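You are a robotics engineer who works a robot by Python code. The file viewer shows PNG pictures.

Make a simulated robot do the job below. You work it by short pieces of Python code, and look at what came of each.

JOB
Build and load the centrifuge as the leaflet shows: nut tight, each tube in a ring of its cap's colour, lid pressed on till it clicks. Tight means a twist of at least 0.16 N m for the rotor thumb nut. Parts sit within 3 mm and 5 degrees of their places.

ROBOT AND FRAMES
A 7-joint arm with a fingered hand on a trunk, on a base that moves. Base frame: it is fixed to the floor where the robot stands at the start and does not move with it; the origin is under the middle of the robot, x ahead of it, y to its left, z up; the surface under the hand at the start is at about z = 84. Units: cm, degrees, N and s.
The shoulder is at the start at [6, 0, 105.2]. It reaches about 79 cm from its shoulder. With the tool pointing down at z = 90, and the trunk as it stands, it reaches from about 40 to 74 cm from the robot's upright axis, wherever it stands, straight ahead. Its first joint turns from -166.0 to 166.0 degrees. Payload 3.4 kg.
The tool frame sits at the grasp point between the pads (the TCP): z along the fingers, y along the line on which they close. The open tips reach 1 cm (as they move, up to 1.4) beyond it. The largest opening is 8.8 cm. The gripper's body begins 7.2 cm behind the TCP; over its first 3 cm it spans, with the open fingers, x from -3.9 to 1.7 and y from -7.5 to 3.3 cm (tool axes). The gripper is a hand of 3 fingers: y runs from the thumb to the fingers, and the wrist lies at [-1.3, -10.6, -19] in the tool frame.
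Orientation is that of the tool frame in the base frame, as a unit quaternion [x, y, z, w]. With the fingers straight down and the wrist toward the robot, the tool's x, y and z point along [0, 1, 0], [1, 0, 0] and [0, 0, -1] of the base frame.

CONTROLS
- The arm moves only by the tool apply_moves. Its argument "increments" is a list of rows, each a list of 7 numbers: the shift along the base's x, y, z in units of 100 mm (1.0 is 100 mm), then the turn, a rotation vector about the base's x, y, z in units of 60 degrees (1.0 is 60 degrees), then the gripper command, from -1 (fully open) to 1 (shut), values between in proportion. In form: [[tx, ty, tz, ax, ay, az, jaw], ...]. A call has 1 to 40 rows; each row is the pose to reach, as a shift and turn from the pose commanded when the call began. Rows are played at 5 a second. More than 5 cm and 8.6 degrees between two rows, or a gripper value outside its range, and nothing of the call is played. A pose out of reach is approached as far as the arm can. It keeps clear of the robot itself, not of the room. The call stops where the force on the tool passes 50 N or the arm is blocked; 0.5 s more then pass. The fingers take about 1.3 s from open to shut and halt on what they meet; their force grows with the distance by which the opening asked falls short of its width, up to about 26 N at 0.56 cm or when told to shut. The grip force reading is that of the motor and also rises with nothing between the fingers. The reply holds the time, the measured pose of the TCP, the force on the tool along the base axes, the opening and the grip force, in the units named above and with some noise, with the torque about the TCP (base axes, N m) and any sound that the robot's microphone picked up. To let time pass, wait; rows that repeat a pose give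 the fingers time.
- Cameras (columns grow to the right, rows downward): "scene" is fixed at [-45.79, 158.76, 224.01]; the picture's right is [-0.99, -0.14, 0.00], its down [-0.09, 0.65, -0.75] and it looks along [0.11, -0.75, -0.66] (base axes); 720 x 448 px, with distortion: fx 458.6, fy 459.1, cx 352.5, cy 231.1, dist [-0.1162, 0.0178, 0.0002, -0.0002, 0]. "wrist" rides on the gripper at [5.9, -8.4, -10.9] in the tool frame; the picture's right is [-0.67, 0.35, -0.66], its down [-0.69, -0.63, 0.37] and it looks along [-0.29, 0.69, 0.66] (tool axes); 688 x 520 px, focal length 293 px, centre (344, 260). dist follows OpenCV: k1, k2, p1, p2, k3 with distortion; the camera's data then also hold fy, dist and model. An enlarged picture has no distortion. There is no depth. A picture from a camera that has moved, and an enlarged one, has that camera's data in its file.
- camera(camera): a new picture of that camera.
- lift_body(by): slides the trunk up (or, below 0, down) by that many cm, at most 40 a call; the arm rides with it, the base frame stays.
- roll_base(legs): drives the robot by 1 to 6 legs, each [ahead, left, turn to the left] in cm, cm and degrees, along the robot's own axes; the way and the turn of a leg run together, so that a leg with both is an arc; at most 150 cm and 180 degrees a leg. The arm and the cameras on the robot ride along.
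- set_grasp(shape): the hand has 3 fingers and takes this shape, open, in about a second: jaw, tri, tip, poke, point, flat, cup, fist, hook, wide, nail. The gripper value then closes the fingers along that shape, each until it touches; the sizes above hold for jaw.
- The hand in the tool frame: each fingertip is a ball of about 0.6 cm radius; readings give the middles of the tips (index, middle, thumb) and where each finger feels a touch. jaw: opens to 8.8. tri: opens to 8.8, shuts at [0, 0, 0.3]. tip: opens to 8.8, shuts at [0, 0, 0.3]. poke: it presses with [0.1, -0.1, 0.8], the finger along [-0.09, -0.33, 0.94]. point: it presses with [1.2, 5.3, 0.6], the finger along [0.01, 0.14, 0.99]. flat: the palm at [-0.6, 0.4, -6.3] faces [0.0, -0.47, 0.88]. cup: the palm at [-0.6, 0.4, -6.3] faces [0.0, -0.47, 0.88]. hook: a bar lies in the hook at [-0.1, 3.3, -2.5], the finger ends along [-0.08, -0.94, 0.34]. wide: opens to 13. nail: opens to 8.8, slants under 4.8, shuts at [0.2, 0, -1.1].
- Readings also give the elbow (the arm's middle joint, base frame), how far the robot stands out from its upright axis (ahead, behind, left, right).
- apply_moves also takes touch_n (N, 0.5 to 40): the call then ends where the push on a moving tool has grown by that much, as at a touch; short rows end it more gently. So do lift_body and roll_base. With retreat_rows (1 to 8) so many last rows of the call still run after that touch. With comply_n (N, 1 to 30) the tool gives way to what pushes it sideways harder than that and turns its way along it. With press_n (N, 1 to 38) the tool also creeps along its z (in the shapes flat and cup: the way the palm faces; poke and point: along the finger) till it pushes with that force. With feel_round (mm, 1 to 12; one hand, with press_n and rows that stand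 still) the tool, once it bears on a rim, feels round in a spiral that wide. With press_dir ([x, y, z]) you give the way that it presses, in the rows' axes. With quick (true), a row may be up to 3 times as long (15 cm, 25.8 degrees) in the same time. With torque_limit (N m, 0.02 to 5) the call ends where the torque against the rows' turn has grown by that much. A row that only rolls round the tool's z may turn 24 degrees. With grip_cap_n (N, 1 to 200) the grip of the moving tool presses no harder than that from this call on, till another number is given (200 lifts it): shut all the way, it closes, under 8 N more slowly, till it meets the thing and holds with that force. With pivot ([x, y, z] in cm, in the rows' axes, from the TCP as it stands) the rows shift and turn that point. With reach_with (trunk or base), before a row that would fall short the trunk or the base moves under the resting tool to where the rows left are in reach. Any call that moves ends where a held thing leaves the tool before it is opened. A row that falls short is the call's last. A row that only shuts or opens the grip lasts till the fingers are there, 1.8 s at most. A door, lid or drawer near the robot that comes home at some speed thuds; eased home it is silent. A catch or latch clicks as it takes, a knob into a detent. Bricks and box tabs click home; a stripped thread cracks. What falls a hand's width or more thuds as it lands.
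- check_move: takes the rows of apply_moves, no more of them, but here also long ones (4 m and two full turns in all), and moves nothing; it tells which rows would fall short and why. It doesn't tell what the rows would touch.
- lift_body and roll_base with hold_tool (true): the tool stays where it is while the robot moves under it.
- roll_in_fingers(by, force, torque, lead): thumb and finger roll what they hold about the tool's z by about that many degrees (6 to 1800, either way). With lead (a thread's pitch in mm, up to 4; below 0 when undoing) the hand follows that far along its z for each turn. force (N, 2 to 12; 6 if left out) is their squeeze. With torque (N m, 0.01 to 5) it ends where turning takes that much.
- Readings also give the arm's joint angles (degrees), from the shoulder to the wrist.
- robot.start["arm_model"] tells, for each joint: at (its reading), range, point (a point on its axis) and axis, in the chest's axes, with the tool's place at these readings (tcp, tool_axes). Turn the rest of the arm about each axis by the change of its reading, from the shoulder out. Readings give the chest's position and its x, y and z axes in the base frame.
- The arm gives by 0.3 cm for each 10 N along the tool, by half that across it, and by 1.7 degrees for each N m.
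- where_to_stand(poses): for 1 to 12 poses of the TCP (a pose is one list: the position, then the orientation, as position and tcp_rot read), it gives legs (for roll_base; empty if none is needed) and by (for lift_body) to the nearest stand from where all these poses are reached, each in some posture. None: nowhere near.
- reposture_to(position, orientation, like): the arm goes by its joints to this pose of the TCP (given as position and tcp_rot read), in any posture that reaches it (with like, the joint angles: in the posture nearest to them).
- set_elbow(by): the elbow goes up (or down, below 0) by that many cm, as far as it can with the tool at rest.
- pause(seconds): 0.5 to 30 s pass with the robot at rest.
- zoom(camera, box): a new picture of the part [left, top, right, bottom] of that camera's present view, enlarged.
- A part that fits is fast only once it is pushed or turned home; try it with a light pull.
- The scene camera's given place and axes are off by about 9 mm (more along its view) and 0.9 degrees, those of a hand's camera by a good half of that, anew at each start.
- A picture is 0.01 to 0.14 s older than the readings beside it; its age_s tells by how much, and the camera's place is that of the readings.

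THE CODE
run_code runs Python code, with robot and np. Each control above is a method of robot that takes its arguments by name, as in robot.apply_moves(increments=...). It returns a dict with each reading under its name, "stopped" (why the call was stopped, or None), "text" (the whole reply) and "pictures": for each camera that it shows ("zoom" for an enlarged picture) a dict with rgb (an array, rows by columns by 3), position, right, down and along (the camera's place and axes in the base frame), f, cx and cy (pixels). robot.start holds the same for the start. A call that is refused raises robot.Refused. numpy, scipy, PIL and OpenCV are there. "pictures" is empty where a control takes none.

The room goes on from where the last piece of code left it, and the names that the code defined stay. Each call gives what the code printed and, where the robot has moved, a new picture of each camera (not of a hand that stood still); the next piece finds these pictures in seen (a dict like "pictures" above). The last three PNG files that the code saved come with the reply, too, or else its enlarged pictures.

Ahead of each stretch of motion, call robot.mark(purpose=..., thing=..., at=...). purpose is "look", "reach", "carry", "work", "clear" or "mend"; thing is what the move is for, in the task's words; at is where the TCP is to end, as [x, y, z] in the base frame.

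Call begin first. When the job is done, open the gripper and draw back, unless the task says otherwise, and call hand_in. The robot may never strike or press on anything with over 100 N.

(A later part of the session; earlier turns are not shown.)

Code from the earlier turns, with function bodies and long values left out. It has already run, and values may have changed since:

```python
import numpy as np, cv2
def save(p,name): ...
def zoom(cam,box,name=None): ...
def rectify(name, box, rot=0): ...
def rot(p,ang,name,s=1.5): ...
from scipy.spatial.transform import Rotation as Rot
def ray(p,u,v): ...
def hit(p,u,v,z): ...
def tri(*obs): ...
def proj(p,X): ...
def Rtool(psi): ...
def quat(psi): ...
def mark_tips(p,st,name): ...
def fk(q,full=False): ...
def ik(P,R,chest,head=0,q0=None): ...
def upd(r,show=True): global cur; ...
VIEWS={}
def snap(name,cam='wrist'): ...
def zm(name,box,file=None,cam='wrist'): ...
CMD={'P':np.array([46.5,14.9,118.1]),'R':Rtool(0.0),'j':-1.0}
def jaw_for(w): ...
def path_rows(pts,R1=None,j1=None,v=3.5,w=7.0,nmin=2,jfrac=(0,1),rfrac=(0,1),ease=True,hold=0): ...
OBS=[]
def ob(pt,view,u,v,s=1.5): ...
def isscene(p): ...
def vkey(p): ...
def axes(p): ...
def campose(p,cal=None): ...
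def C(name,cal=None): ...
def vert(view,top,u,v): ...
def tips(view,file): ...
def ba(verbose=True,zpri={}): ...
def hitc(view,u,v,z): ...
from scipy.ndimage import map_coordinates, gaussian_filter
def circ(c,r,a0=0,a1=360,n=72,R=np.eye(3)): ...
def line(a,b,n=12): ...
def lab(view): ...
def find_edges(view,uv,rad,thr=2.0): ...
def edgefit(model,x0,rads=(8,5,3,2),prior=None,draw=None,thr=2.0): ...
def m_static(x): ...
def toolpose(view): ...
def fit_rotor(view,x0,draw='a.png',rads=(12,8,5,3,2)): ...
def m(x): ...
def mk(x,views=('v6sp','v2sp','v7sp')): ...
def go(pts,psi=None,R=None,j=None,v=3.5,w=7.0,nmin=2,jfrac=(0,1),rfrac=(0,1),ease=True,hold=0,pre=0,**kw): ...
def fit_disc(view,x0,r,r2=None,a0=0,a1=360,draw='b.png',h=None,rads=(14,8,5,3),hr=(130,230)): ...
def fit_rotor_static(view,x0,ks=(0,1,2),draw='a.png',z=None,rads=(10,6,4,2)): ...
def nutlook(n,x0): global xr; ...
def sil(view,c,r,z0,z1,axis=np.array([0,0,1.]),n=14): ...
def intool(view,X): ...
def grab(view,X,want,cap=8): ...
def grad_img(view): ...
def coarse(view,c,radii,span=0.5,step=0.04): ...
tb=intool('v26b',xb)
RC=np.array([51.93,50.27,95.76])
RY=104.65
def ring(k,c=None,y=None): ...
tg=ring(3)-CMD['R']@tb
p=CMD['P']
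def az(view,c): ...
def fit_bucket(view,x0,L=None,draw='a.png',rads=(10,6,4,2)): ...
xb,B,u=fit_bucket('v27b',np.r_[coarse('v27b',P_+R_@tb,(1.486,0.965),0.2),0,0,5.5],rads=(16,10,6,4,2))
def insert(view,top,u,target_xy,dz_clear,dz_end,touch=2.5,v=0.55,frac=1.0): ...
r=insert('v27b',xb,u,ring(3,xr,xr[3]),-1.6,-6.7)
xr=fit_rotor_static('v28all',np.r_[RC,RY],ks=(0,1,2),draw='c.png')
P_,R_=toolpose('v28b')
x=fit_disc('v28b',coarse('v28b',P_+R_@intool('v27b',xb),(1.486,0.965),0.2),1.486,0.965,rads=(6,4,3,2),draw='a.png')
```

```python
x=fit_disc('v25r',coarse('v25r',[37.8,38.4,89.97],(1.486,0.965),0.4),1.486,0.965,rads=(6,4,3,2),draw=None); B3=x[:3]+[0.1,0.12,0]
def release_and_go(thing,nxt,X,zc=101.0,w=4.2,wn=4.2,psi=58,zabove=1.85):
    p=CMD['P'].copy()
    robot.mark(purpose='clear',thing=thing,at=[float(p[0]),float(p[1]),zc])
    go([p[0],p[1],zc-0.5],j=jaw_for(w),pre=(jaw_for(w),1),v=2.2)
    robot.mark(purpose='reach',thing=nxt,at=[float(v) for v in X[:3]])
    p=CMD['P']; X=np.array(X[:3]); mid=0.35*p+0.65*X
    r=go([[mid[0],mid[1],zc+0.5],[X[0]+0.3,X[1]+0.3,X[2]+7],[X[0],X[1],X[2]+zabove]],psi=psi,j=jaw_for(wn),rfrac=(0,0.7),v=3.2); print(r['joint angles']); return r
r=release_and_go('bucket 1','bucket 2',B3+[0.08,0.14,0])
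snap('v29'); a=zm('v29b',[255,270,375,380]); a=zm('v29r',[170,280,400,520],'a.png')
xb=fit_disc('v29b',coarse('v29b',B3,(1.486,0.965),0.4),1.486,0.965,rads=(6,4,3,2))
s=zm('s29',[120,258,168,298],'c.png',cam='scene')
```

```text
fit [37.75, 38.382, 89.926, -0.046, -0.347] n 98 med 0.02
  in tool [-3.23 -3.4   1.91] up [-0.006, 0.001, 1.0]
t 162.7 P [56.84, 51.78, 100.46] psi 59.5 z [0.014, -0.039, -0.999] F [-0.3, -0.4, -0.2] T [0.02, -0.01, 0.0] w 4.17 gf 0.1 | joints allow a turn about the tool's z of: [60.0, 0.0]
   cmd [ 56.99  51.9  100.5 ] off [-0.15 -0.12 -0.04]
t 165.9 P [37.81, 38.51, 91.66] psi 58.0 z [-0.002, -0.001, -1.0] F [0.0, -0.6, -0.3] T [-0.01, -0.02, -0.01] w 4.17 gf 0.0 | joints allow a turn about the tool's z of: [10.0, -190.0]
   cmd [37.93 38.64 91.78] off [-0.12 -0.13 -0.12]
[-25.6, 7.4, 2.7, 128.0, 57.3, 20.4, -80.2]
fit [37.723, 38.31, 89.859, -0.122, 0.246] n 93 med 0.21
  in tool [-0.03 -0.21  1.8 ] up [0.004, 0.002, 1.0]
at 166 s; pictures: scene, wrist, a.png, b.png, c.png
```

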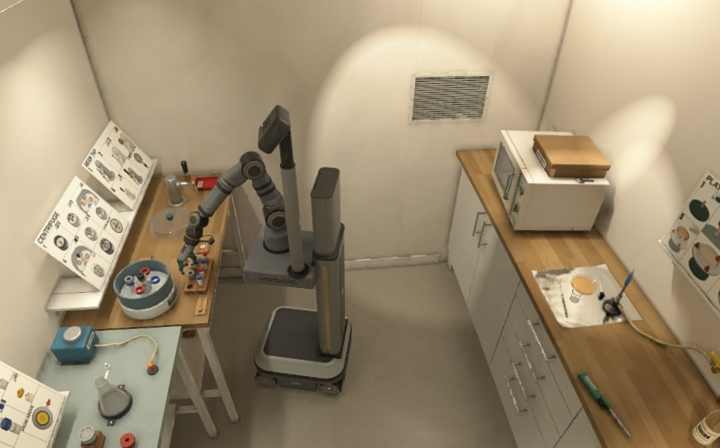

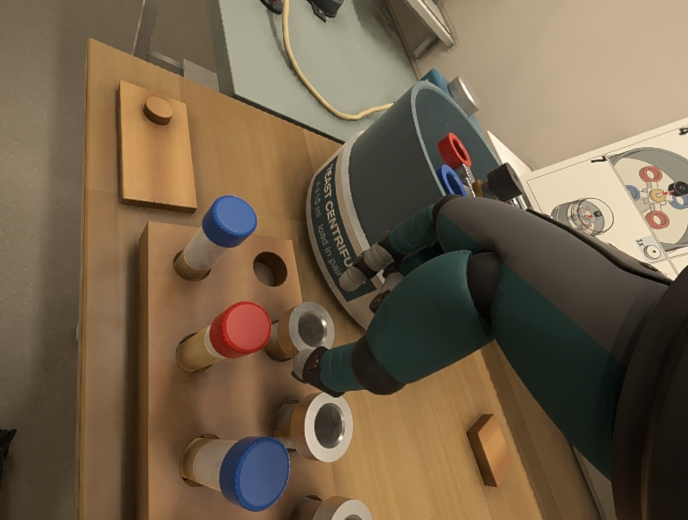

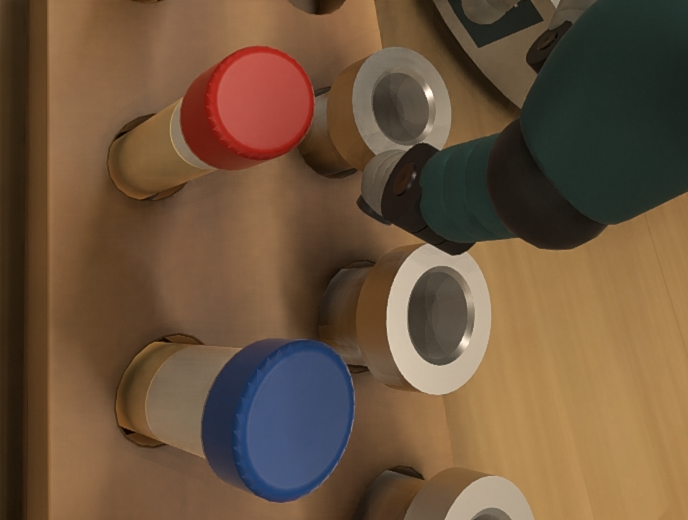

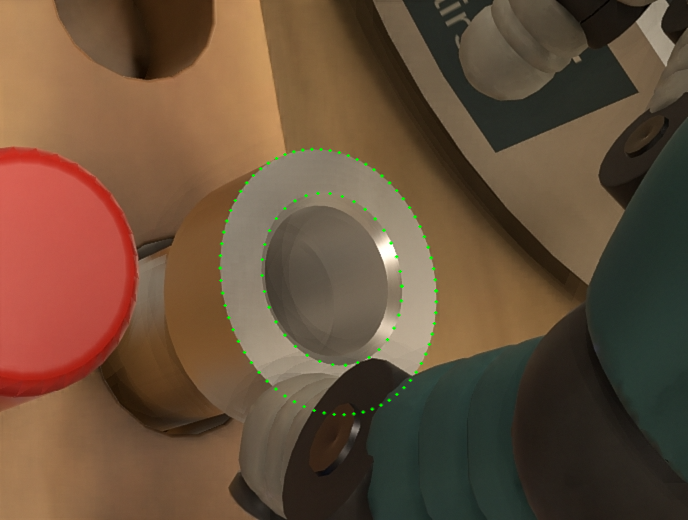

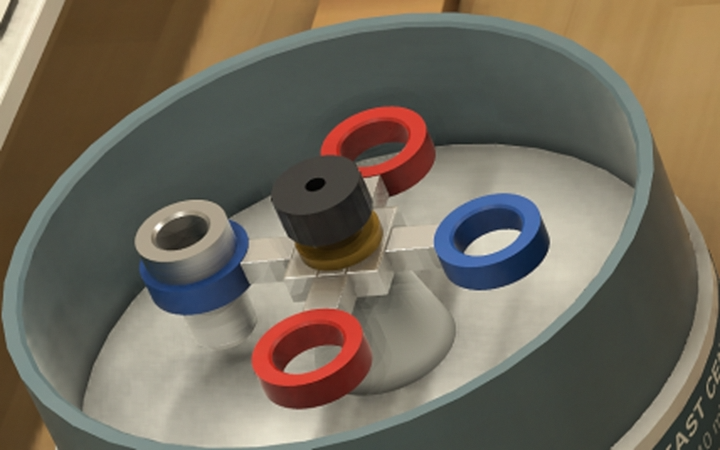

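```python
def next_bucket(view,guess):
    x=fit_disc(view,coarse(view,guess,(1.486,0.965),0.4),1.486,0.965,rads=(6,4,3,2),draw=None); return x[:3]-VIEWS[view]['P']+CMD['P']
B2=next_bucket('v29r',[38.7,33.75,89.87]); print(B2)
def carry_bucket(name,k,n,via=None):
    tb=np.array([0.0,-0.25,-0.18]); tg=ring(k)-CMD['R']@tb+[0.08,0.05,0]
    robot.mark(purpose='carry',thing=name,at=[float(tg[0]),float(tg[1]),96.75])
    p=CMD['P'].copy(); d=(tg-p)[:2]; d/=np.linalg.norm(d)
    pts=[[p[0],p[1],93],[p[0]+.1,p[1]+.1,96.5],[p[0]+3*d[0],p[1]+3*d[1],102.7]]+(via or [])+[[tg[0]-2*d[0],tg[1]-2*d[1],103.6],[tg[0],tg[1],102.3]]
    r=go(pts,v=3.0); print(r['fingertips'],r['joint angles'])
    snap(n); zm(n+'b',[215,265,385,400]); 
    uv=proj(C(n),np.vstack([circ(ring(i),1.9) for i in range(4)])); lo=np.maximum(uv.min(0),0);hi=np.minimum(uv.max(0),[688,520]); zm(n+'all',[*lo,*hi])
    P_,R_=toolpose(n+'b')
    xb,B,u=fit_bucket(n+'b',np.r_[coarse(n+'b',P_+R_@tb,(1.486,0.965),0.3),0,0],L=4.9,rads=(14,10,6,4,2))
    return xb,B,u
r=grab('v29',xb,[0.03,-0.22,-0.2])
xb,B,u=carry_bucket('bucket 2',1,'v30')
xr=fit_rotor_static('v30all',np.r_[RC,RY],ks=(0,1,2),draw='b.png'); print(ring(1,xr,xr[3])-B)
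```

```text
fit [38.672, 33.755, 89.848, -0.045, 0.057] n 105 med 0.02
  in tool [-3.26 -3.57  1.81] up [0.001, 0.001, 1.0]
[38.79 33.89 89.96]
t 167.2 P [37.9, 38.48, 89.9] psi 57.8 z [-0.002, 0.001, -1.0] F [0.3, 0.3, -0.2] T [0.01, -0.04, -0.01] w 4.17 gf 0.1 | joints allow a turn about the tool's z of: [10.0, -190.0]
   cmd [37.99 38.61 89.77] off [-0.09 -0.13  0.13]
t 169.1 P [37.91, 38.48, 89.92] psi 57.8 z [-0.002, 0.001, -1.0] F [0.9, 0.5, 0.4] T [0.03, 0.02, -0.01] w 2.66 gf 7.6 | mean force: [0.29, 0.07, 0.12] / touch: [[0.01, 1.38, 0.31], -, [0.03, -1.41, 0.21]] / joints allow a turn about the tool's z of: [10.0, -190.0]
   cmd [37.99 38.61 89.77] off [-0.08 -0.13  0.15]
[[0.0, 1.73, 0.25], [-0.78, -0.31, -4.66], [-0.03, -1.88, 0.17]]
t 172.3 P [46.99, 49.05, 102.38] psi 58.0 z [-0.002, 0.001, -1.0] F [-1.2, -0.4, 0.0] T [-0.02, 0.0, 0.03] w 2.7 gf 8.5 | touch: [[0.02, 1.29, 0.3], -, [0.04, -1.55, 0.2]] / joints allow a turn about the tool's z of: [110.0, -60.0]
   cmd [ 47.3   49.26 102.3 ] off [-0.31 -0.21  0.08]
[[0.0, 1.73, 0.25], [-0.69, -0.26, -4.93], [-0.03, -1.88, 0.17]] [-35.3, 24.4, -1.0, 83.2, 22.7, 39.9, -36.6]
fit [46.905, 48.962, 102.54, 0.043, 0.466] n 159 med 0.22
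  top in tool [ 0.03 -0.12 -0.16] up [0.008, -0.001, 1.0] bottom [46.87 48.97 97.64]
fit [51.751, 50.141, 95.81, 104.786] n 185 med 0.23
[ 0.04 -0.1  -1.83]
at 172 s; pictures: scene, wrist, a.png, b.png
```

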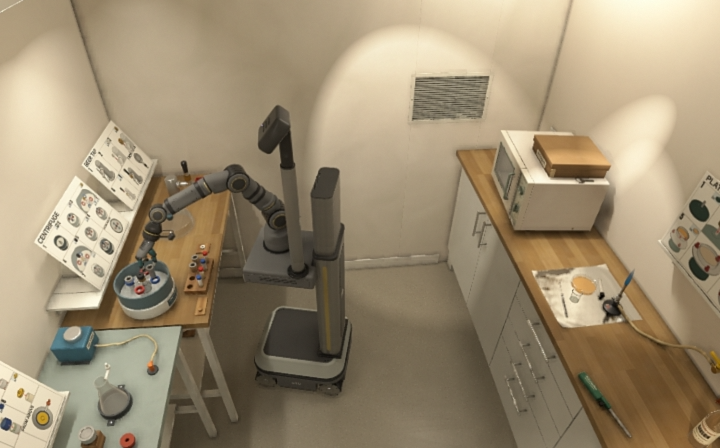

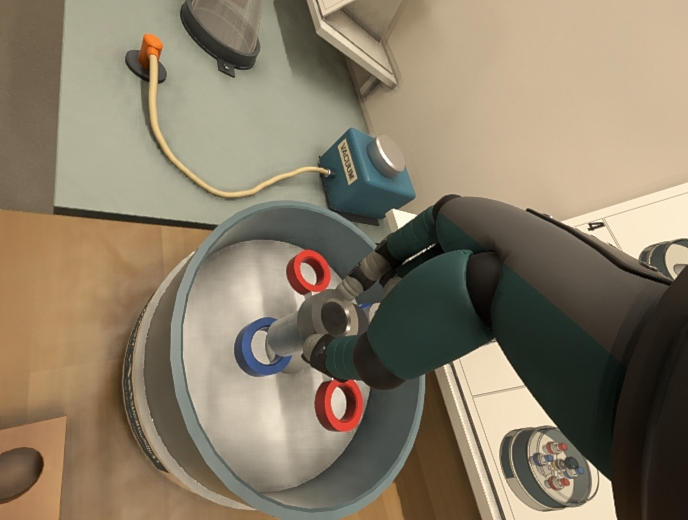

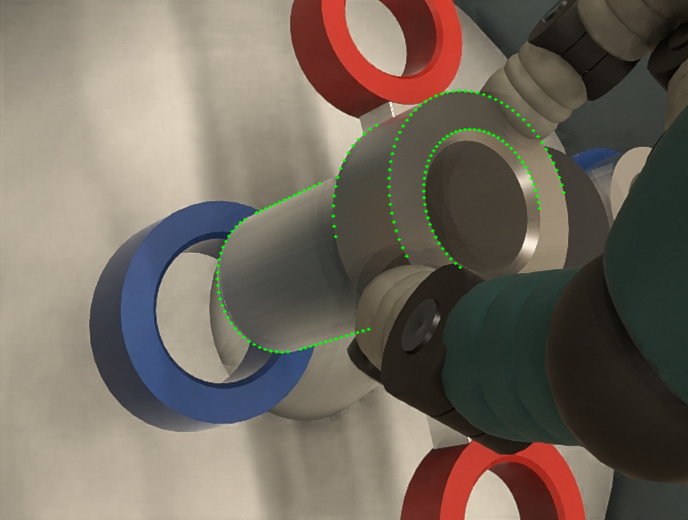

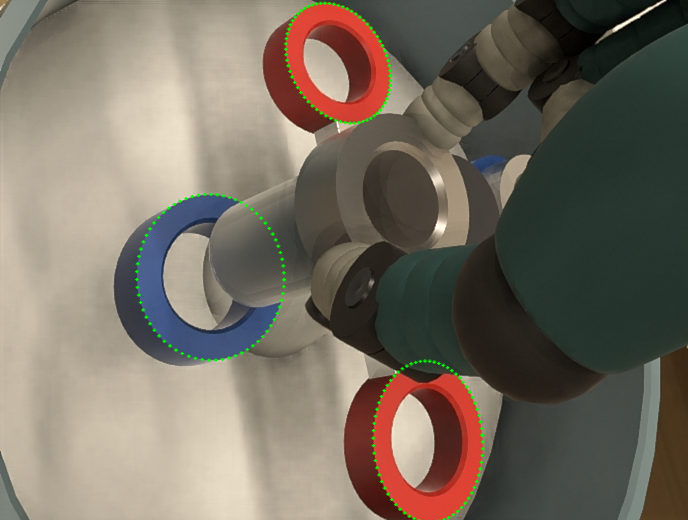

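```python
def seat_bucket(n,n2,k,xb,u,xr,ks):
    dz=xr[2]+1.19-xb[2]
    r=insert(n+'b',xb,u,ring(k,xr,xr[3]),-0.9,dz-0.3); print(r['fingertips'])
    snap(n2); zm(n2+'b',[255,260,385,380]); 
    uv=proj(C(n2),np.vstack([circ(ring(i),1.9) for i in range(4)])); lo=np.maximum(uv.min(0),0);hi=np.minimum(uv.max(0),[688,520]); zm(n2+'all',[*lo,*hi])
    P_,R_=toolpose(n2+'b'); x=fit_disc(n2+'b',coarse(n2+'b',P_+R_@intool(n+'b',xb),(1.486,0.965),0.2),1.486,0.965,rads=(6,4,3,2),draw='a.png'); print('top - ring',x[:3]-ring(k,xr,xr[3]))
    return r
r=seat_bucket('v30','v31',1,xb,u,xr,(0,2))
```

```text
shift [ 0.  -0.1] tilt [-0.04 -0.47  0.  ]
t 175.4 P [47.18, 49.07, 96.77] psi 57.8 z [0.011, 0.001, -1.0] F [1.0, -0.1, 0.8] T [0.02, -0.04, 0.0] w 2.66 gf 7.3 | touch: [[0.0, 1.47, 0.35], -, [-0.03, -1.54, 0.18]] / joints allow a turn about the tool's z of: [120.0, -70.0] / stopped in row 11: the force on the tool changed by as much as was asked; the commanded pose now lies on the row's line, as far along as the tool got
   cmd [47.3  49.17 96.69] off [-0.12 -0.1   0.08]
[[0.0, 1.73, 0.25], [-0.69, -0.26, -4.93], [-0.03, -1.88, 0.17]]
fit [47.076, 48.972, 96.985, -0.078, -1.224] n 80 med 0.25
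  in tool [ 0.03 -0.14 -0.22] up [-0.021, 0.001, 1.0]
top - ring [0.17 0.11 1.17]
at 175 s; pictures: scene, wrist, a.png
```

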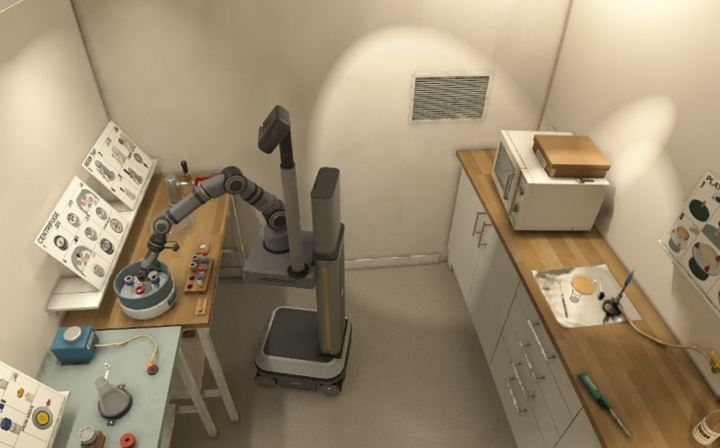

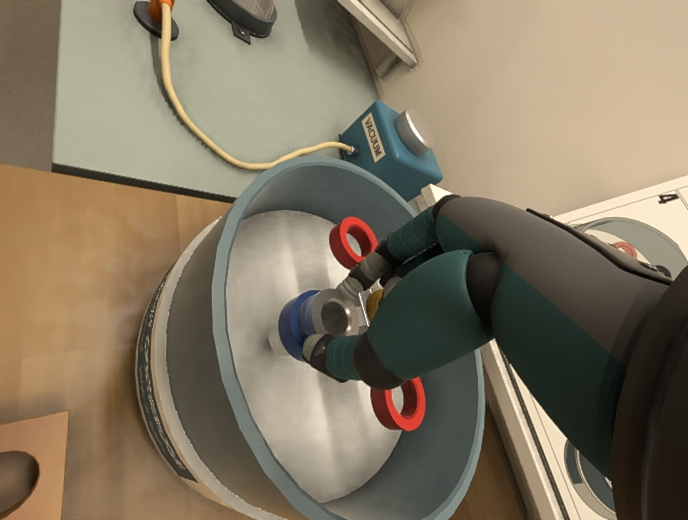

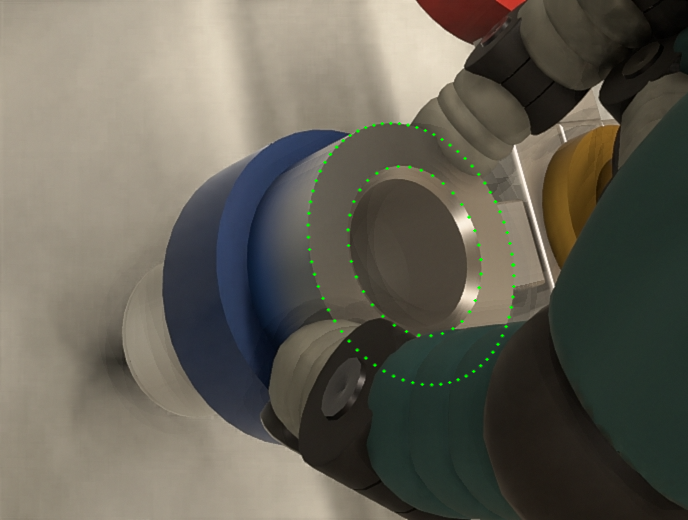

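```python
r=release_and_go('bucket 2','bucket 3',B2+[0.1,0.17,0],zc=100.5)
snap('v32'); a=zm('v32b',[255,270,375,380]); a=zm('v32r',[170,280,400,520],'a.png')
xb=fit_disc('v32b',coarse('v32b',B2-[.1,.1,0],(1.486,0.965),0.4),1.486,0.965,rads=(6,4,3,2))
B1=next_bucket('v32r',xb[:3]+[0.93,-4.58,0]); print(B1)
```

```text
t 177.6 P [47.18, 49.05, 100.1] psi 57.8 z [0.008, -0.0, -1.0] F [-0.5, -0.3, 0.1] T [-0.01, -0.03, -0.03] w 4.09 gf 0.1 | joints allow a turn about the tool's z of: [110.0, -70.0]
   cmd [ 47.3   49.17 100.  ] off [-0.12 -0.12  0.1 ]
t 180.4 P [38.66, 33.97, 91.95] psi 57.5 z [-0.002, 0.001, -1.0] F [-0.3, 0.0, -0.5] T [-0.01, 0.0, -0.04] w 4.09 gf 0.1 | joints allow a turn about the tool's z of: [10.0, -180.0]
   cmd [38.89 34.06 91.81] off [-0.23 -0.09  0.14]
[-19.4, 5.4, 0.1, 130.4, 59.8, 25.6, -88.9]
fit [38.571, 33.807, 90.095, -0.05, 0.134] n 95 med 0.2
  in tool [-0.02 -0.19  1.85] up [0.002, 0.001, 1.0]
fit [39.523, 29.246, 90.075, -0.108, -0.107] n 103 med 0.03
  in tool [-3.28 -3.52  1.86] up [-0.002, 0.002, 1.0]
[39.76 29.33 89.94]
at 180 s; pictures: scene, wrist, a.png, b.png
```

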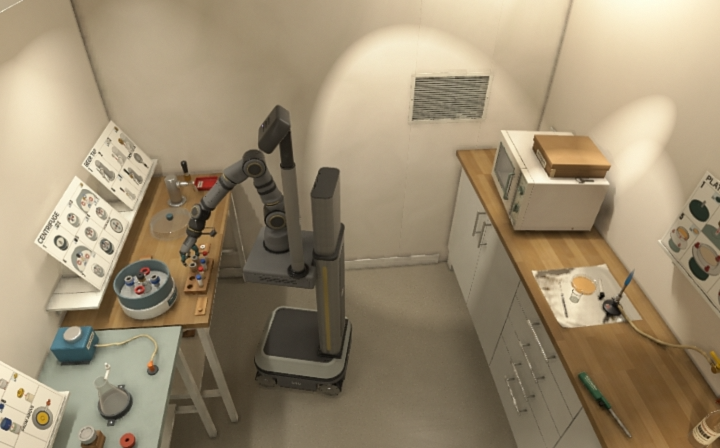

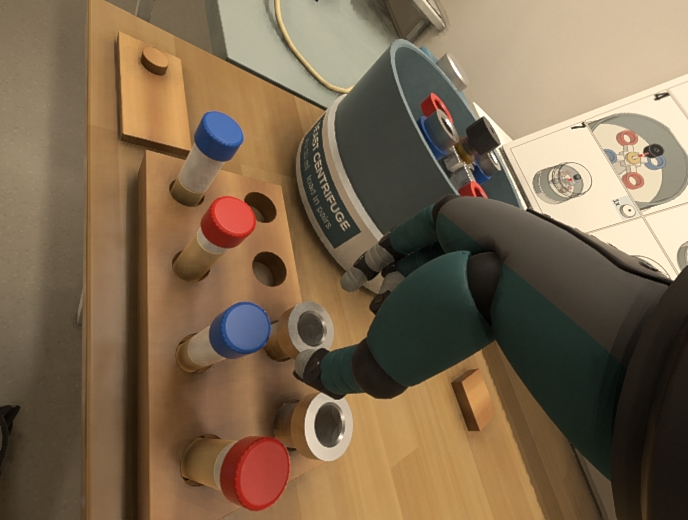

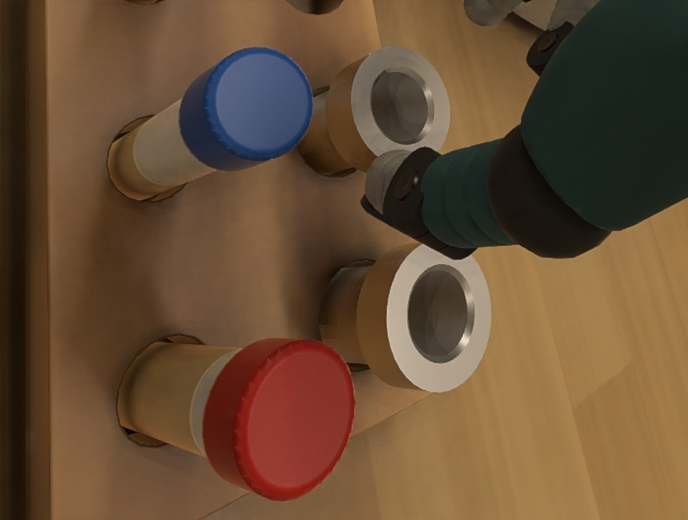

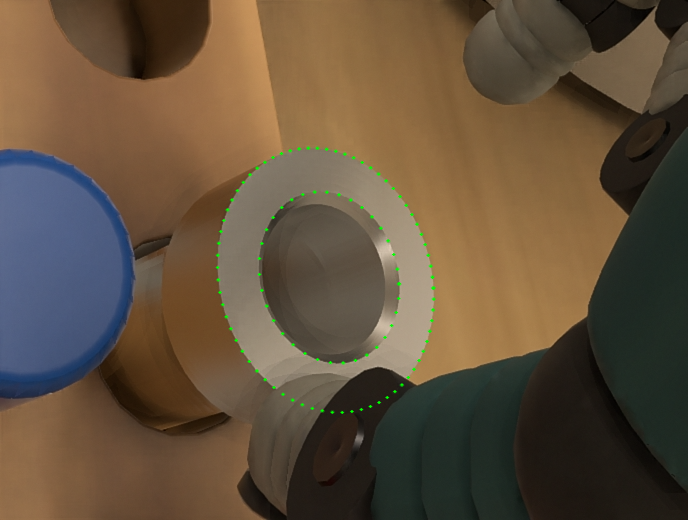

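```python
r=grab('v32',xb,[0.03,-0.2,-0.2])
xb,B,u=carry_bucket('bucket 3',0,'v33',via=[[46,47,104.7]])
xr=fit_rotor_static('v33all',np.r_[RC,RY],ks=(0,1,2),draw='b.png'); print(ring(0,xr,xr[3])-B)
```

```text
t 181.8 P [38.85, 33.82, 89.79] psi 57.5 z [-0.001, 0.002, -1.0] F [-0.5, 0.3, 0.2] T [0.0, 0.0, 0.01] w 4.09 gf 0.1 | joints allow a turn about the tool's z of: [20.0, -190.0]
   cmd [38.94 34.04 89.76] off [-0.09 -0.22  0.03]
t 184.1 P [38.84, 33.82, 89.8] psi 57.5 z [-0.001, 0.002, -1.0] F [0.4, -0.7, 1.1] T [0.01, 0.0, 0.02] w 2.52 gf 8.2 | mean force: [0.09, -0.16, 0.19] / touch: [[0.03, 1.39, 0.26], -, [0.0, -1.48, 0.18]] / joints allow a turn about the tool's z of: [20.0, -190.0]
   cmd [38.94 34.04 89.76] off [-0.1  -0.22  0.04]
[[0.02, 1.8, 0.36], [-0.64, -0.33, -4.78], [0.04, -1.95, 0.18]]
t 189.0 P [50.86, 55.22, 102.35] psi 57.5 z [-0.002, 0.001, -1.0] F [-0.1, 1.0, 0.2] T [-0.01, 0.0, 0.01] w 2.48 gf 7.9 | touch: [[0.0, 1.43, 0.34], -, [-0.03, -1.52, 0.31]] / joints allow a turn about the tool's z of: [70.0, -30.0]
   cmd [ 50.88  55.38 102.3 ] off [-0.02 -0.16  0.05]
[[0.02, 1.8, 0.36], [-0.72, -0.22, -4.97], [-0.11, -1.94, 0.34]] [-36.0, 41.4, 3.5, 56.8, 13.0, 47.3, -25.3]
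fit [50.8, 55.166, 102.44, -0.427, 0.854] n 146 med 0.24
  top in tool [ 0.02 -0.08 -0.09] up [0.015, 0.007, 1.0] bottom [50.73 55.13 97.54]
fit [51.969, 50.215, 95.715, 105.012] n 127 med 0.24
[-0.06 -0.08 -1.83]
at 189 s; pictures: scene, wrist, a.png, b.png
```

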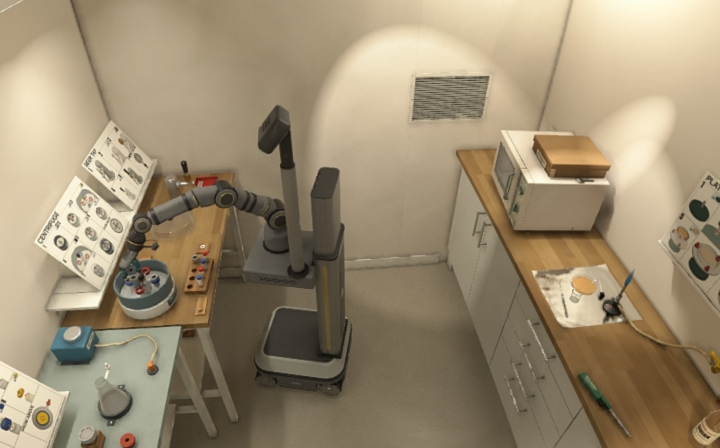

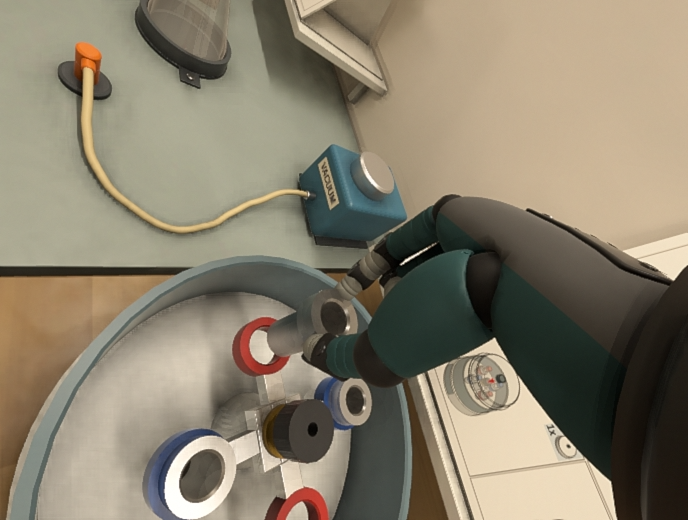

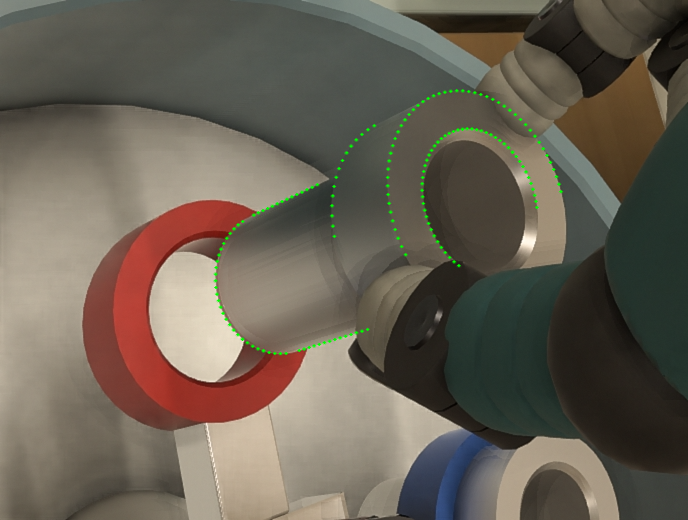

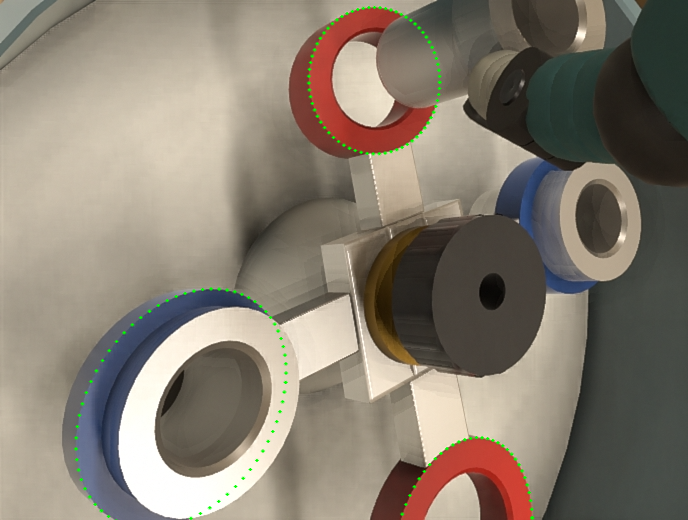

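```python
r=seat_bucket('v33','v34',0,xb,u,xr,(0,2))
```

```text
shift [-0.13 -0.11] tilt [ 0.43 -0.85  0.  ]
t 192.2 P [50.66, 55.12, 96.74] psi 57.5 z [0.013, 0.002, -1.0] F [0.1, -0.4, 1.6] T [0.01, -0.02, -0.02] w 2.02 gf 7.5 | touch: [[0.02, 1.48, 0.27], -, [0.07, -1.42, 0.33]] / joints allow a turn about the tool's z of: [80.0, -40.0] / stopped in row 11: the force on the tool changed by as much as was asked; the commanded pose now lies on the row's line, as far along as the tool got
   cmd [50.75 55.27 96.68] off [-0.09 -0.15  0.06]
[[-0.01, 1.7, 0.26], [-0.72, -0.22, -4.97], [0.07, -1.73, 0.27]]
fit [50.546, 55.084, 96.948, -1.222, -0.164] n 70 med 0.22
  in tool [ 0.08 -0.09 -0.21] up [-0.003, 0.021, 1.0]
top - ring [-0.13  0.03  1.23]
at 192 s; pictures: scene, wrist, a.png
```

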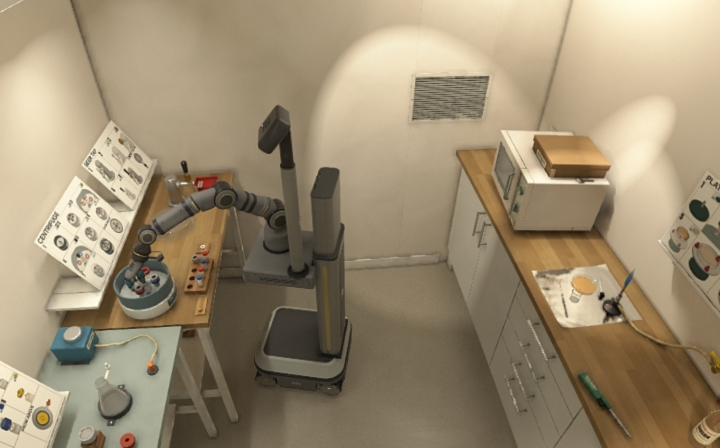

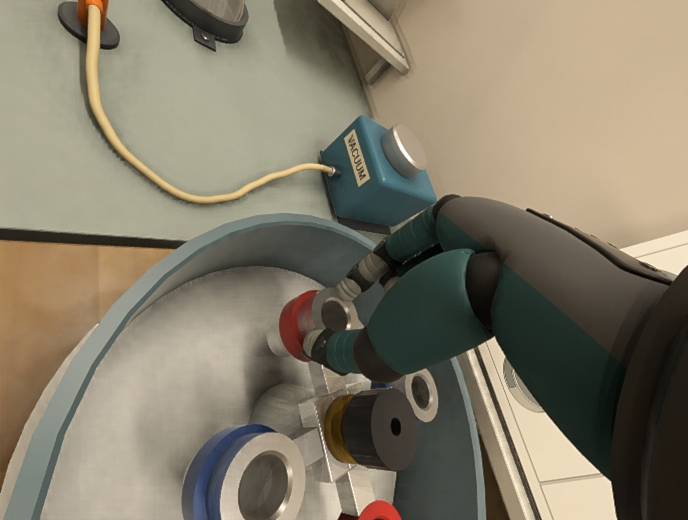

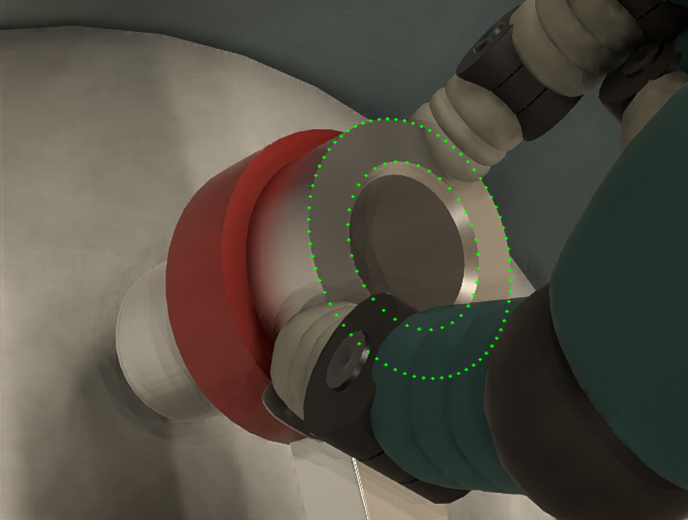

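```python
r=release_and_go('bucket 3','bucket 4',B1+[0.1,0.17,0],zc=101.2)
snap('v35'); a=zm('v35b',[255,270,375,380]); a=zm('v35r',[170,60,330,390],'a.png')
xb=fit_disc('v35b',coarse('v35b',B1-[.1,.1,0],(1.486,0.965),0.4),1.486,0.965,rads=(6,4,3,2))
```

```text
t 194.4 P [50.59, 55.09, 100.73] psi 57.5 z [0.015, 0.002, -1.0] F [-0.6, -0.7, -0.2] T [0.03, 0.01, 0.0] w 4.11 gf 0.0 | joints allow a turn about the tool's z of: [80.0, -30.0]
   cmd [ 50.75  55.27 100.7 ] off [-0.16 -0.18  0.03]
t 198.9 P [39.89, 29.46, 91.82] psi 57.7 z [-0.001, -0.004, -1.0] F [-0.5, 0.4, 0.2] T [0.03, -0.02, 0.06] w 4.11 gf 0.0 | joints allow a turn about the tool's z of: [20.0, -180.0]
   cmd [39.86 29.5  91.79] off [ 0.03 -0.04  0.03]
[-8.7, 5.1, 2.3, 130.9, 59.0, 30.4, -95.7]
fit [39.771, 29.189, 90.016, 0.013, 0.139] n 91 med 0.2
  in tool [-0.04 -0.29  1.81] up [0.002, -0.0, 1.0]
at 199 s; pictures: scene, wrist, a.png, b.png
```

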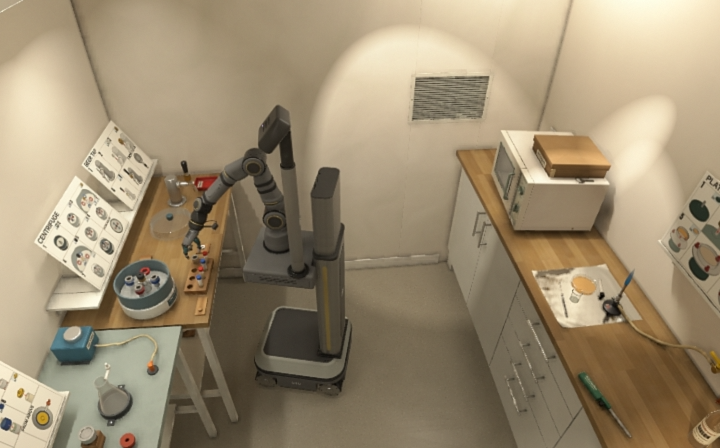

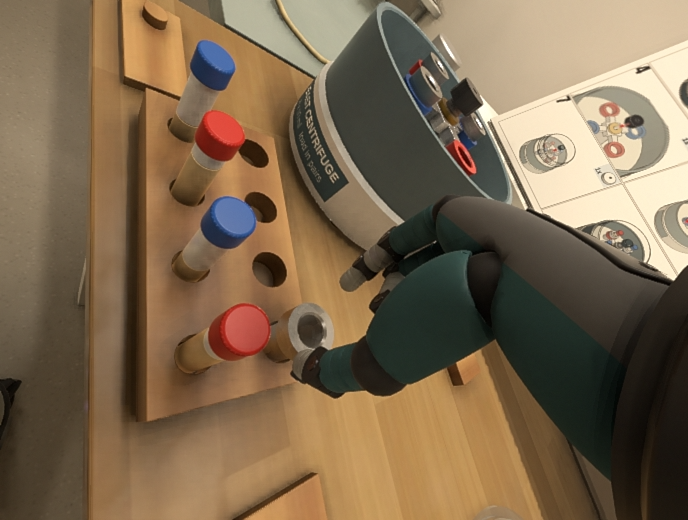

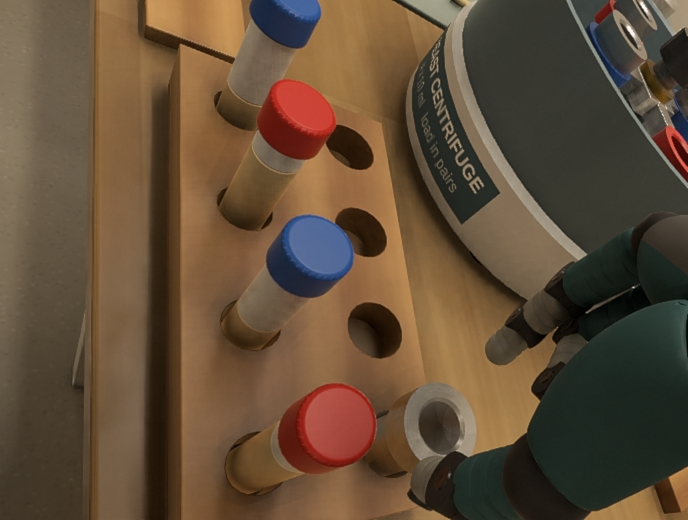

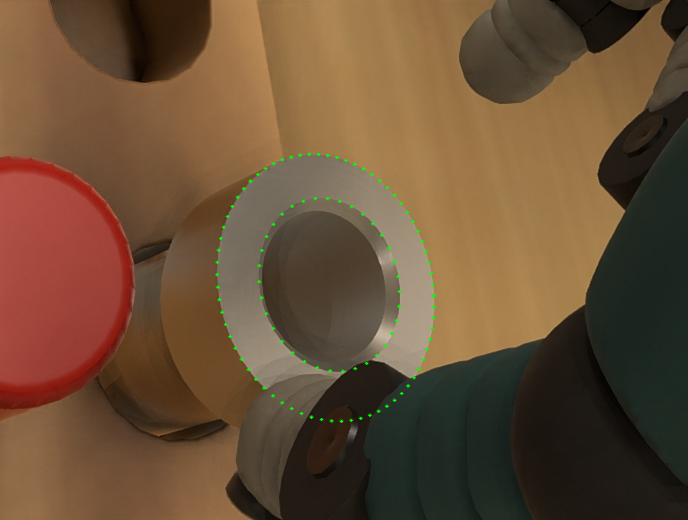

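```python
r=grab('v35',xb,[0.03,-0.2,-0.2])
xb,B,u=carry_bucket('bucket 4',2,'v36')
xr=fit_rotor_static('v36all',np.r_[RC,RY],ks=(0,1,2),draw='b.png'); print(ring(2,xr,xr[3])-B)
```

```text
t 200.3 P [39.71, 29.29, 89.71] psi 57.8 z [-0.001, -0.004, -1.0] F [0.5, 0.2, -0.5] T [0.0, -0.01, -0.02] w 4.11 gf 0.0 | joints allow a turn about the tool's z of: [30.0, -180.0]
   cmd [39.87 29.39 89.78] off [-0.16 -0.1  -0.07]
t 202.2 P [39.7, 29.29, 89.7] psi 57.8 z [-0.001, -0.004, -1.0] F [1.1, 0.1, -0.7] T [0.02, -0.01, 0.03] w 2.51 gf 7.3 | mean force: [-0.04, 0.14, 0.31] / touch: [[-0.02, 1.33, 0.26], -, [0.0, -1.55, 0.25]] / joints allow a turn about the tool's z of: [30.0, -180.0]
   cmd [39.87 29.39 89.78] off [-0.17 -0.1  -0.08]
[[-0.06, 1.69, 0.29], [-0.7, -0.29, -4.69], [-0.02, -1.88, 0.26]]
t 206.2 P [53.28, 45.66, 102.29] psi 57.8 z [-0.001, -0.004, -1.0] F [0.0, -1.1, -0.7] T [-0.01, 0.03, -0.03] w 2.54 gf 7.7 | touch: [[0.0, 1.45, 0.32], -, [0.18, -1.51, 0.21]] / joints allow a turn about the tool's z of: [100.0, -40.0]
   cmd [ 53.41  45.68 102.3 ] off [-0.13 -0.02 -0.01]
[[-0.06, 1.69, 0.29], [-0.68, -0.07, -5.04], [0.07, -1.84, 0.2]] [-22.9, 33.0, 6.2, 70.4, 20.3, 45.9, -40.8]
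fit [53.188, 45.605, 102.451, -0.116, 2.176] n 162 med 0.25
  top in tool [ 0.05 -0.1  -0.16] up [0.038, 0.002, 0.999] bottom [53.   45.59 97.55]
fit [51.837, 50.324, 95.716, 104.655] n 160 med 0.21
[ 0.1  -0.12 -1.84]
at 206 s; pictures: scene, wrist, a.png, b.png
```

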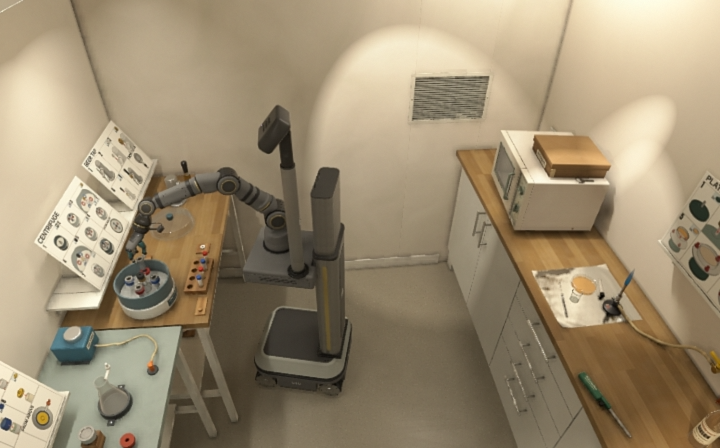

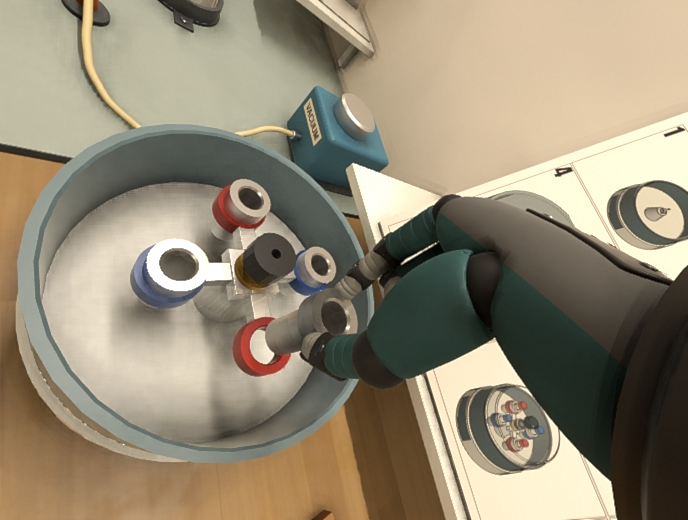

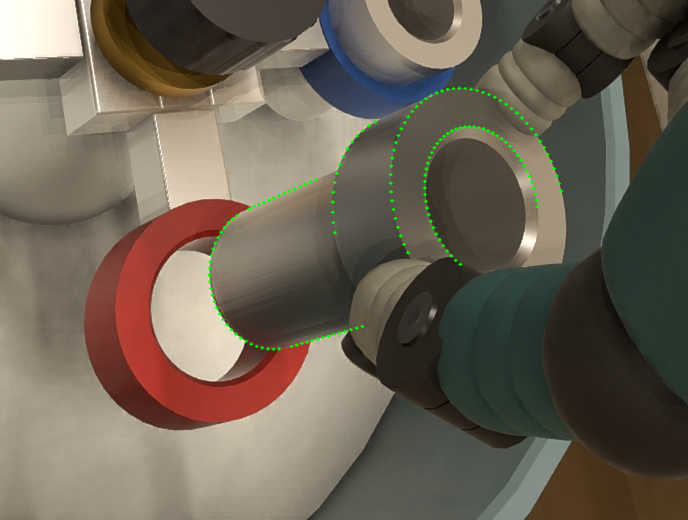

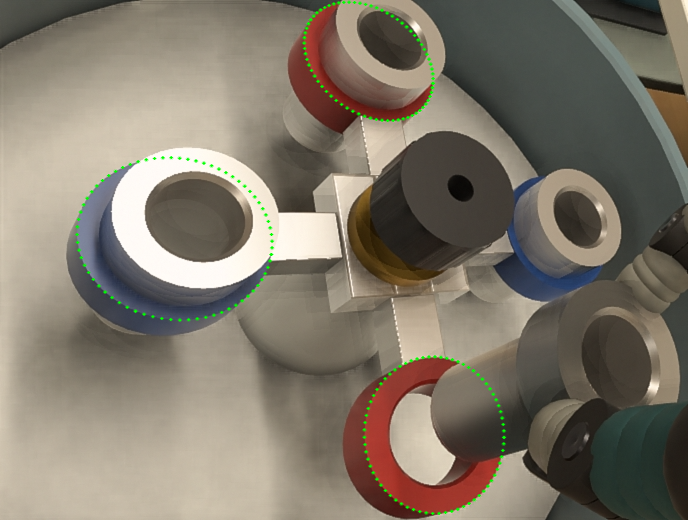

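```python
r=seat_bucket('v36','v37',2,xb,u,xr,(0,2))
# tube geometry from the earlier views (rack hole centres give the axis)
for v,uvs in [('v25r',dict(t4=(270,83),t3=(298,393))),('v29r',dict(t3=(264,102),t2=(298,414))),('v32r',dict(t2=(261,101),t1=(299,415))),('v35r',dict(t3=(303,108),t2=(316,249),t1=(337,420)))]:
    for n,uv in uvs.items(): ob(n,v,*uv,3)
OBS[:]=[o for o in OBS if not(o[0]=='t4' and o[1]=='z2')]
for n in ('t1','t2','t3','t4'): print(n,tri(*[(C(o[1]),o[2],o[3]) for o in OBS if o[0]==n]))
T4=tri(*[(C(o[1]),o[2],o[3]) for o in OBS if o[0]=='t4'])[0]
def mt(x,v):
    a=az(v,x); return [(v,circ(x[:3]-[0,0,x[4]],x[3],a-70,a+70,30))]+sil(v,x[:3],x[3],-0.3,-1.0)+sil(v,x[:3],x[5],-2.5,-5.0)
x=edgefit(lambda x:mt(np.r_[T4,x],'v18r'),[0.95,1.3,0.75],rads=(14,8,5,3),draw='b.png')
```

```text
shift [-0.08 -0.13] tilt [ 0.12 -2.18  0.  ]
t 209.4 P [53.28, 45.49, 96.69] psi 57.9 z [0.035, -0.002, -0.999] F [0.6, -0.1, 1.6] T [0.0, 0.02, 0.02] w 2.41 gf 8.3 | touch: [[-0.03, 1.44, 0.22], -, [-0.09, -1.47, 0.39]] / joints allow a turn about the tool's z of: [110.0, -50.0] / stopped in row 11: the force on the tool changed by as much as was asked; the commanded pose now lies on the row's line, as far along as the tool got
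   cmd [53.33 45.56 96.7 ] off [-0.05 -0.07 -0.01]
[[-0.02, 1.7, 0.33], [-0.68, -0.07, -5.04], [0.01, -1.95, 0.31]]
fit [53.166, 45.349, 96.917, 0.834, 0.203] n 72 med 0.22
  in tool [ 0.01 -0.18 -0.23] up [0.004, -0.015, 1.0]
top - ring [ 0.06 -0.13  1.2 ]
t1 (array([34.98, 28.3 , 92.39]), [0.08, 0.08])
t2 (array([34.08, 32.87, 92.18]), [0.06, 0.09, 0.09])
t3 (array([33.14, 37.39, 92.27]), [0.04, 0.08, 0.11])
t4 (array([32.1 , 42.02, 92.4 ]), [0.03, 0.03])
fit [0.92, 1.244, 0.743] n 68 med 0.32
at 209 s; pictures: scene, wrist, a.png, b.png
```

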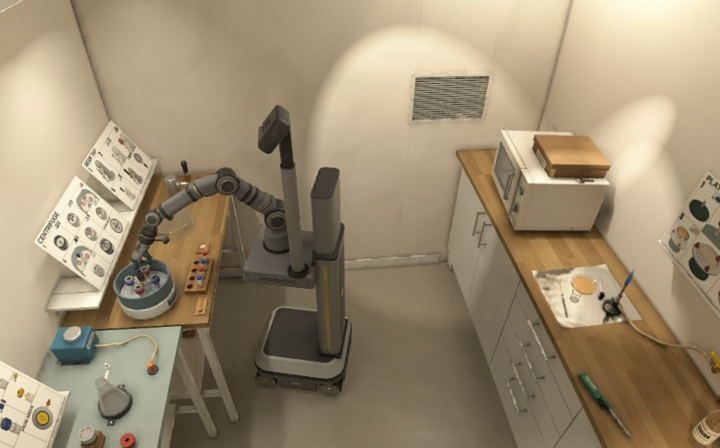

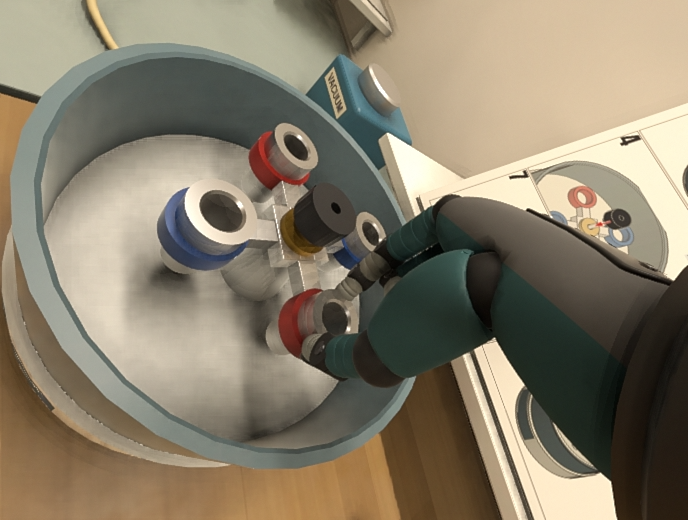

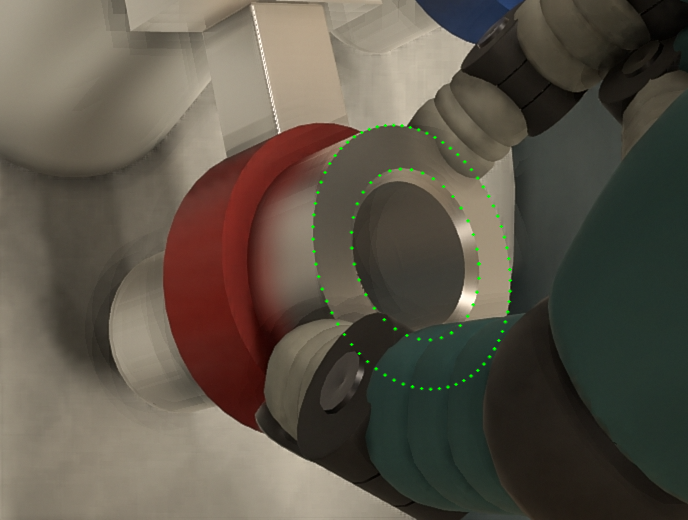

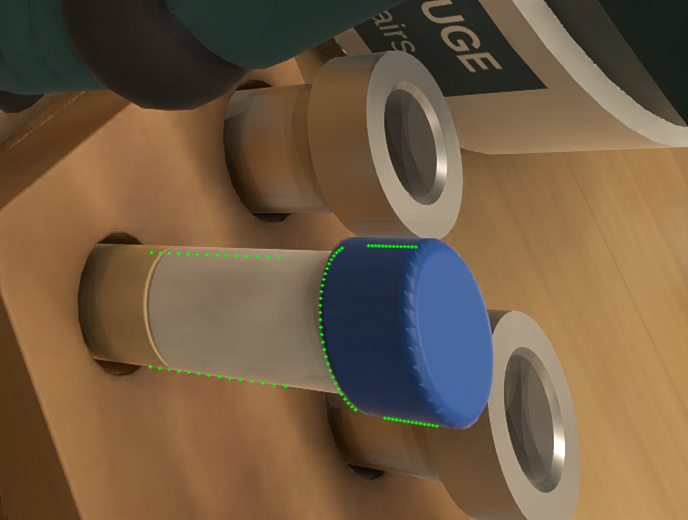

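```python
def tube_model(v,top,u,Rc,hc,Rb,L=None,z1=-5.0,capsil=True):
    R=Rot.from_rotvec(np.cross([0,0,1.],u)).as_matrix(); a=az(v,top); top=np.array(top)
    out=[(v,circ(top-u*hc,Rc,a-70,a+70,30,R=R)),(v,circ(top-0.12*u,Rc,a+115,a+245,30,R=R))]+sil(v,top,Rb,-2.6,z1,u,20)
    if capsil: out+=sil(v,top,Rc,-0.3,-1.0,u,8)
    return out
Z=np.array([0,0,1.])
x=edgefit(lambda x:tube_model('v18r',x[:3],Z,*x[6:9])+tube_model('v25r',x[3:6],Z,*x[6:9],z1=-4.5),np.r_[T4,T4,0.95,1.25,0.77],rads=(14,8,5,3),prior=lambda y:(y[:3]-y[3:6])*30)
RCAP,HCAP,RBOD=x[6:9]; T4=x[:3]
r=release_and_go('bucket 4','blue tube 1',T4+[0.15,0.2,0],zc=101.2,wn=3.2)
snap('v38'); a=zm('v38t',[215,265,385,400],'b.png')
def fit_tube(v,top,tilt=False,z1=-4.6,draw='a.png',rads=(14,8,5,3),extra=None):
    def U(x): return Rot.from_euler('xy',x[3:5],degrees=True).as_matrix()[:,2] if tilt else Z
    x=edgefit(lambda x:tube_model(v,x[:3],U(x),RCAP,HCAP,RBOD,z1=z1),np.r_[top[:3],0,0] if tilt else top[:3],rads=rads,draw=draw)
    print('  top in tool',intool(v,x),'up',U(x).round(3).tolist()); return x,U(x)
xt,u=fit_tube('v38t',coarse('v38t',T4-[0,0,.1],(RCAP,),0.3)+[0,0,.1])
```

```text
fit [32.175, 42.044, 92.491, 32.172, 42.04, 92.36, 0.967, 1.339, 0.798] n 235 med 0.25
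t 211.5 P [53.2, 45.29, 100.83] psi 57.9 z [0.035, -0.002, -0.999] F [0.3, -0.1, -0.3] T [0.01, 0.01, -0.01] w 4.17 gf 0.1 | joints allow a turn about the tool's z of: [110.0, -50.0]
   cmd [ 53.33  45.56 100.7 ] off [-0.13 -0.27  0.13]
t 214.8 P [32.09, 42.09, 94.3] psi 57.6 z [-0.001, -0.004, -1.0] F [1.3, -0.1, -0.1] T [-0.01, -0.01, -0.02] w 3.21 gf 0.0 | joints allow a turn about the tool's z of: [0.0, -200.0]
   cmd [32.32 42.24 94.34] off [-0.23 -0.15 -0.04]
[-27.7, -1.6, 12.5, 132.7, 39.4, 17.0, -52.0]
fit [32.144, 42.001, 92.268] n 111 med 0.24
  top in tool [-0.09 -0.04  2.03] up [0.0, 0.0, 1.0]
at 215 s; pictures: scene, wrist, b.png, a.png
```

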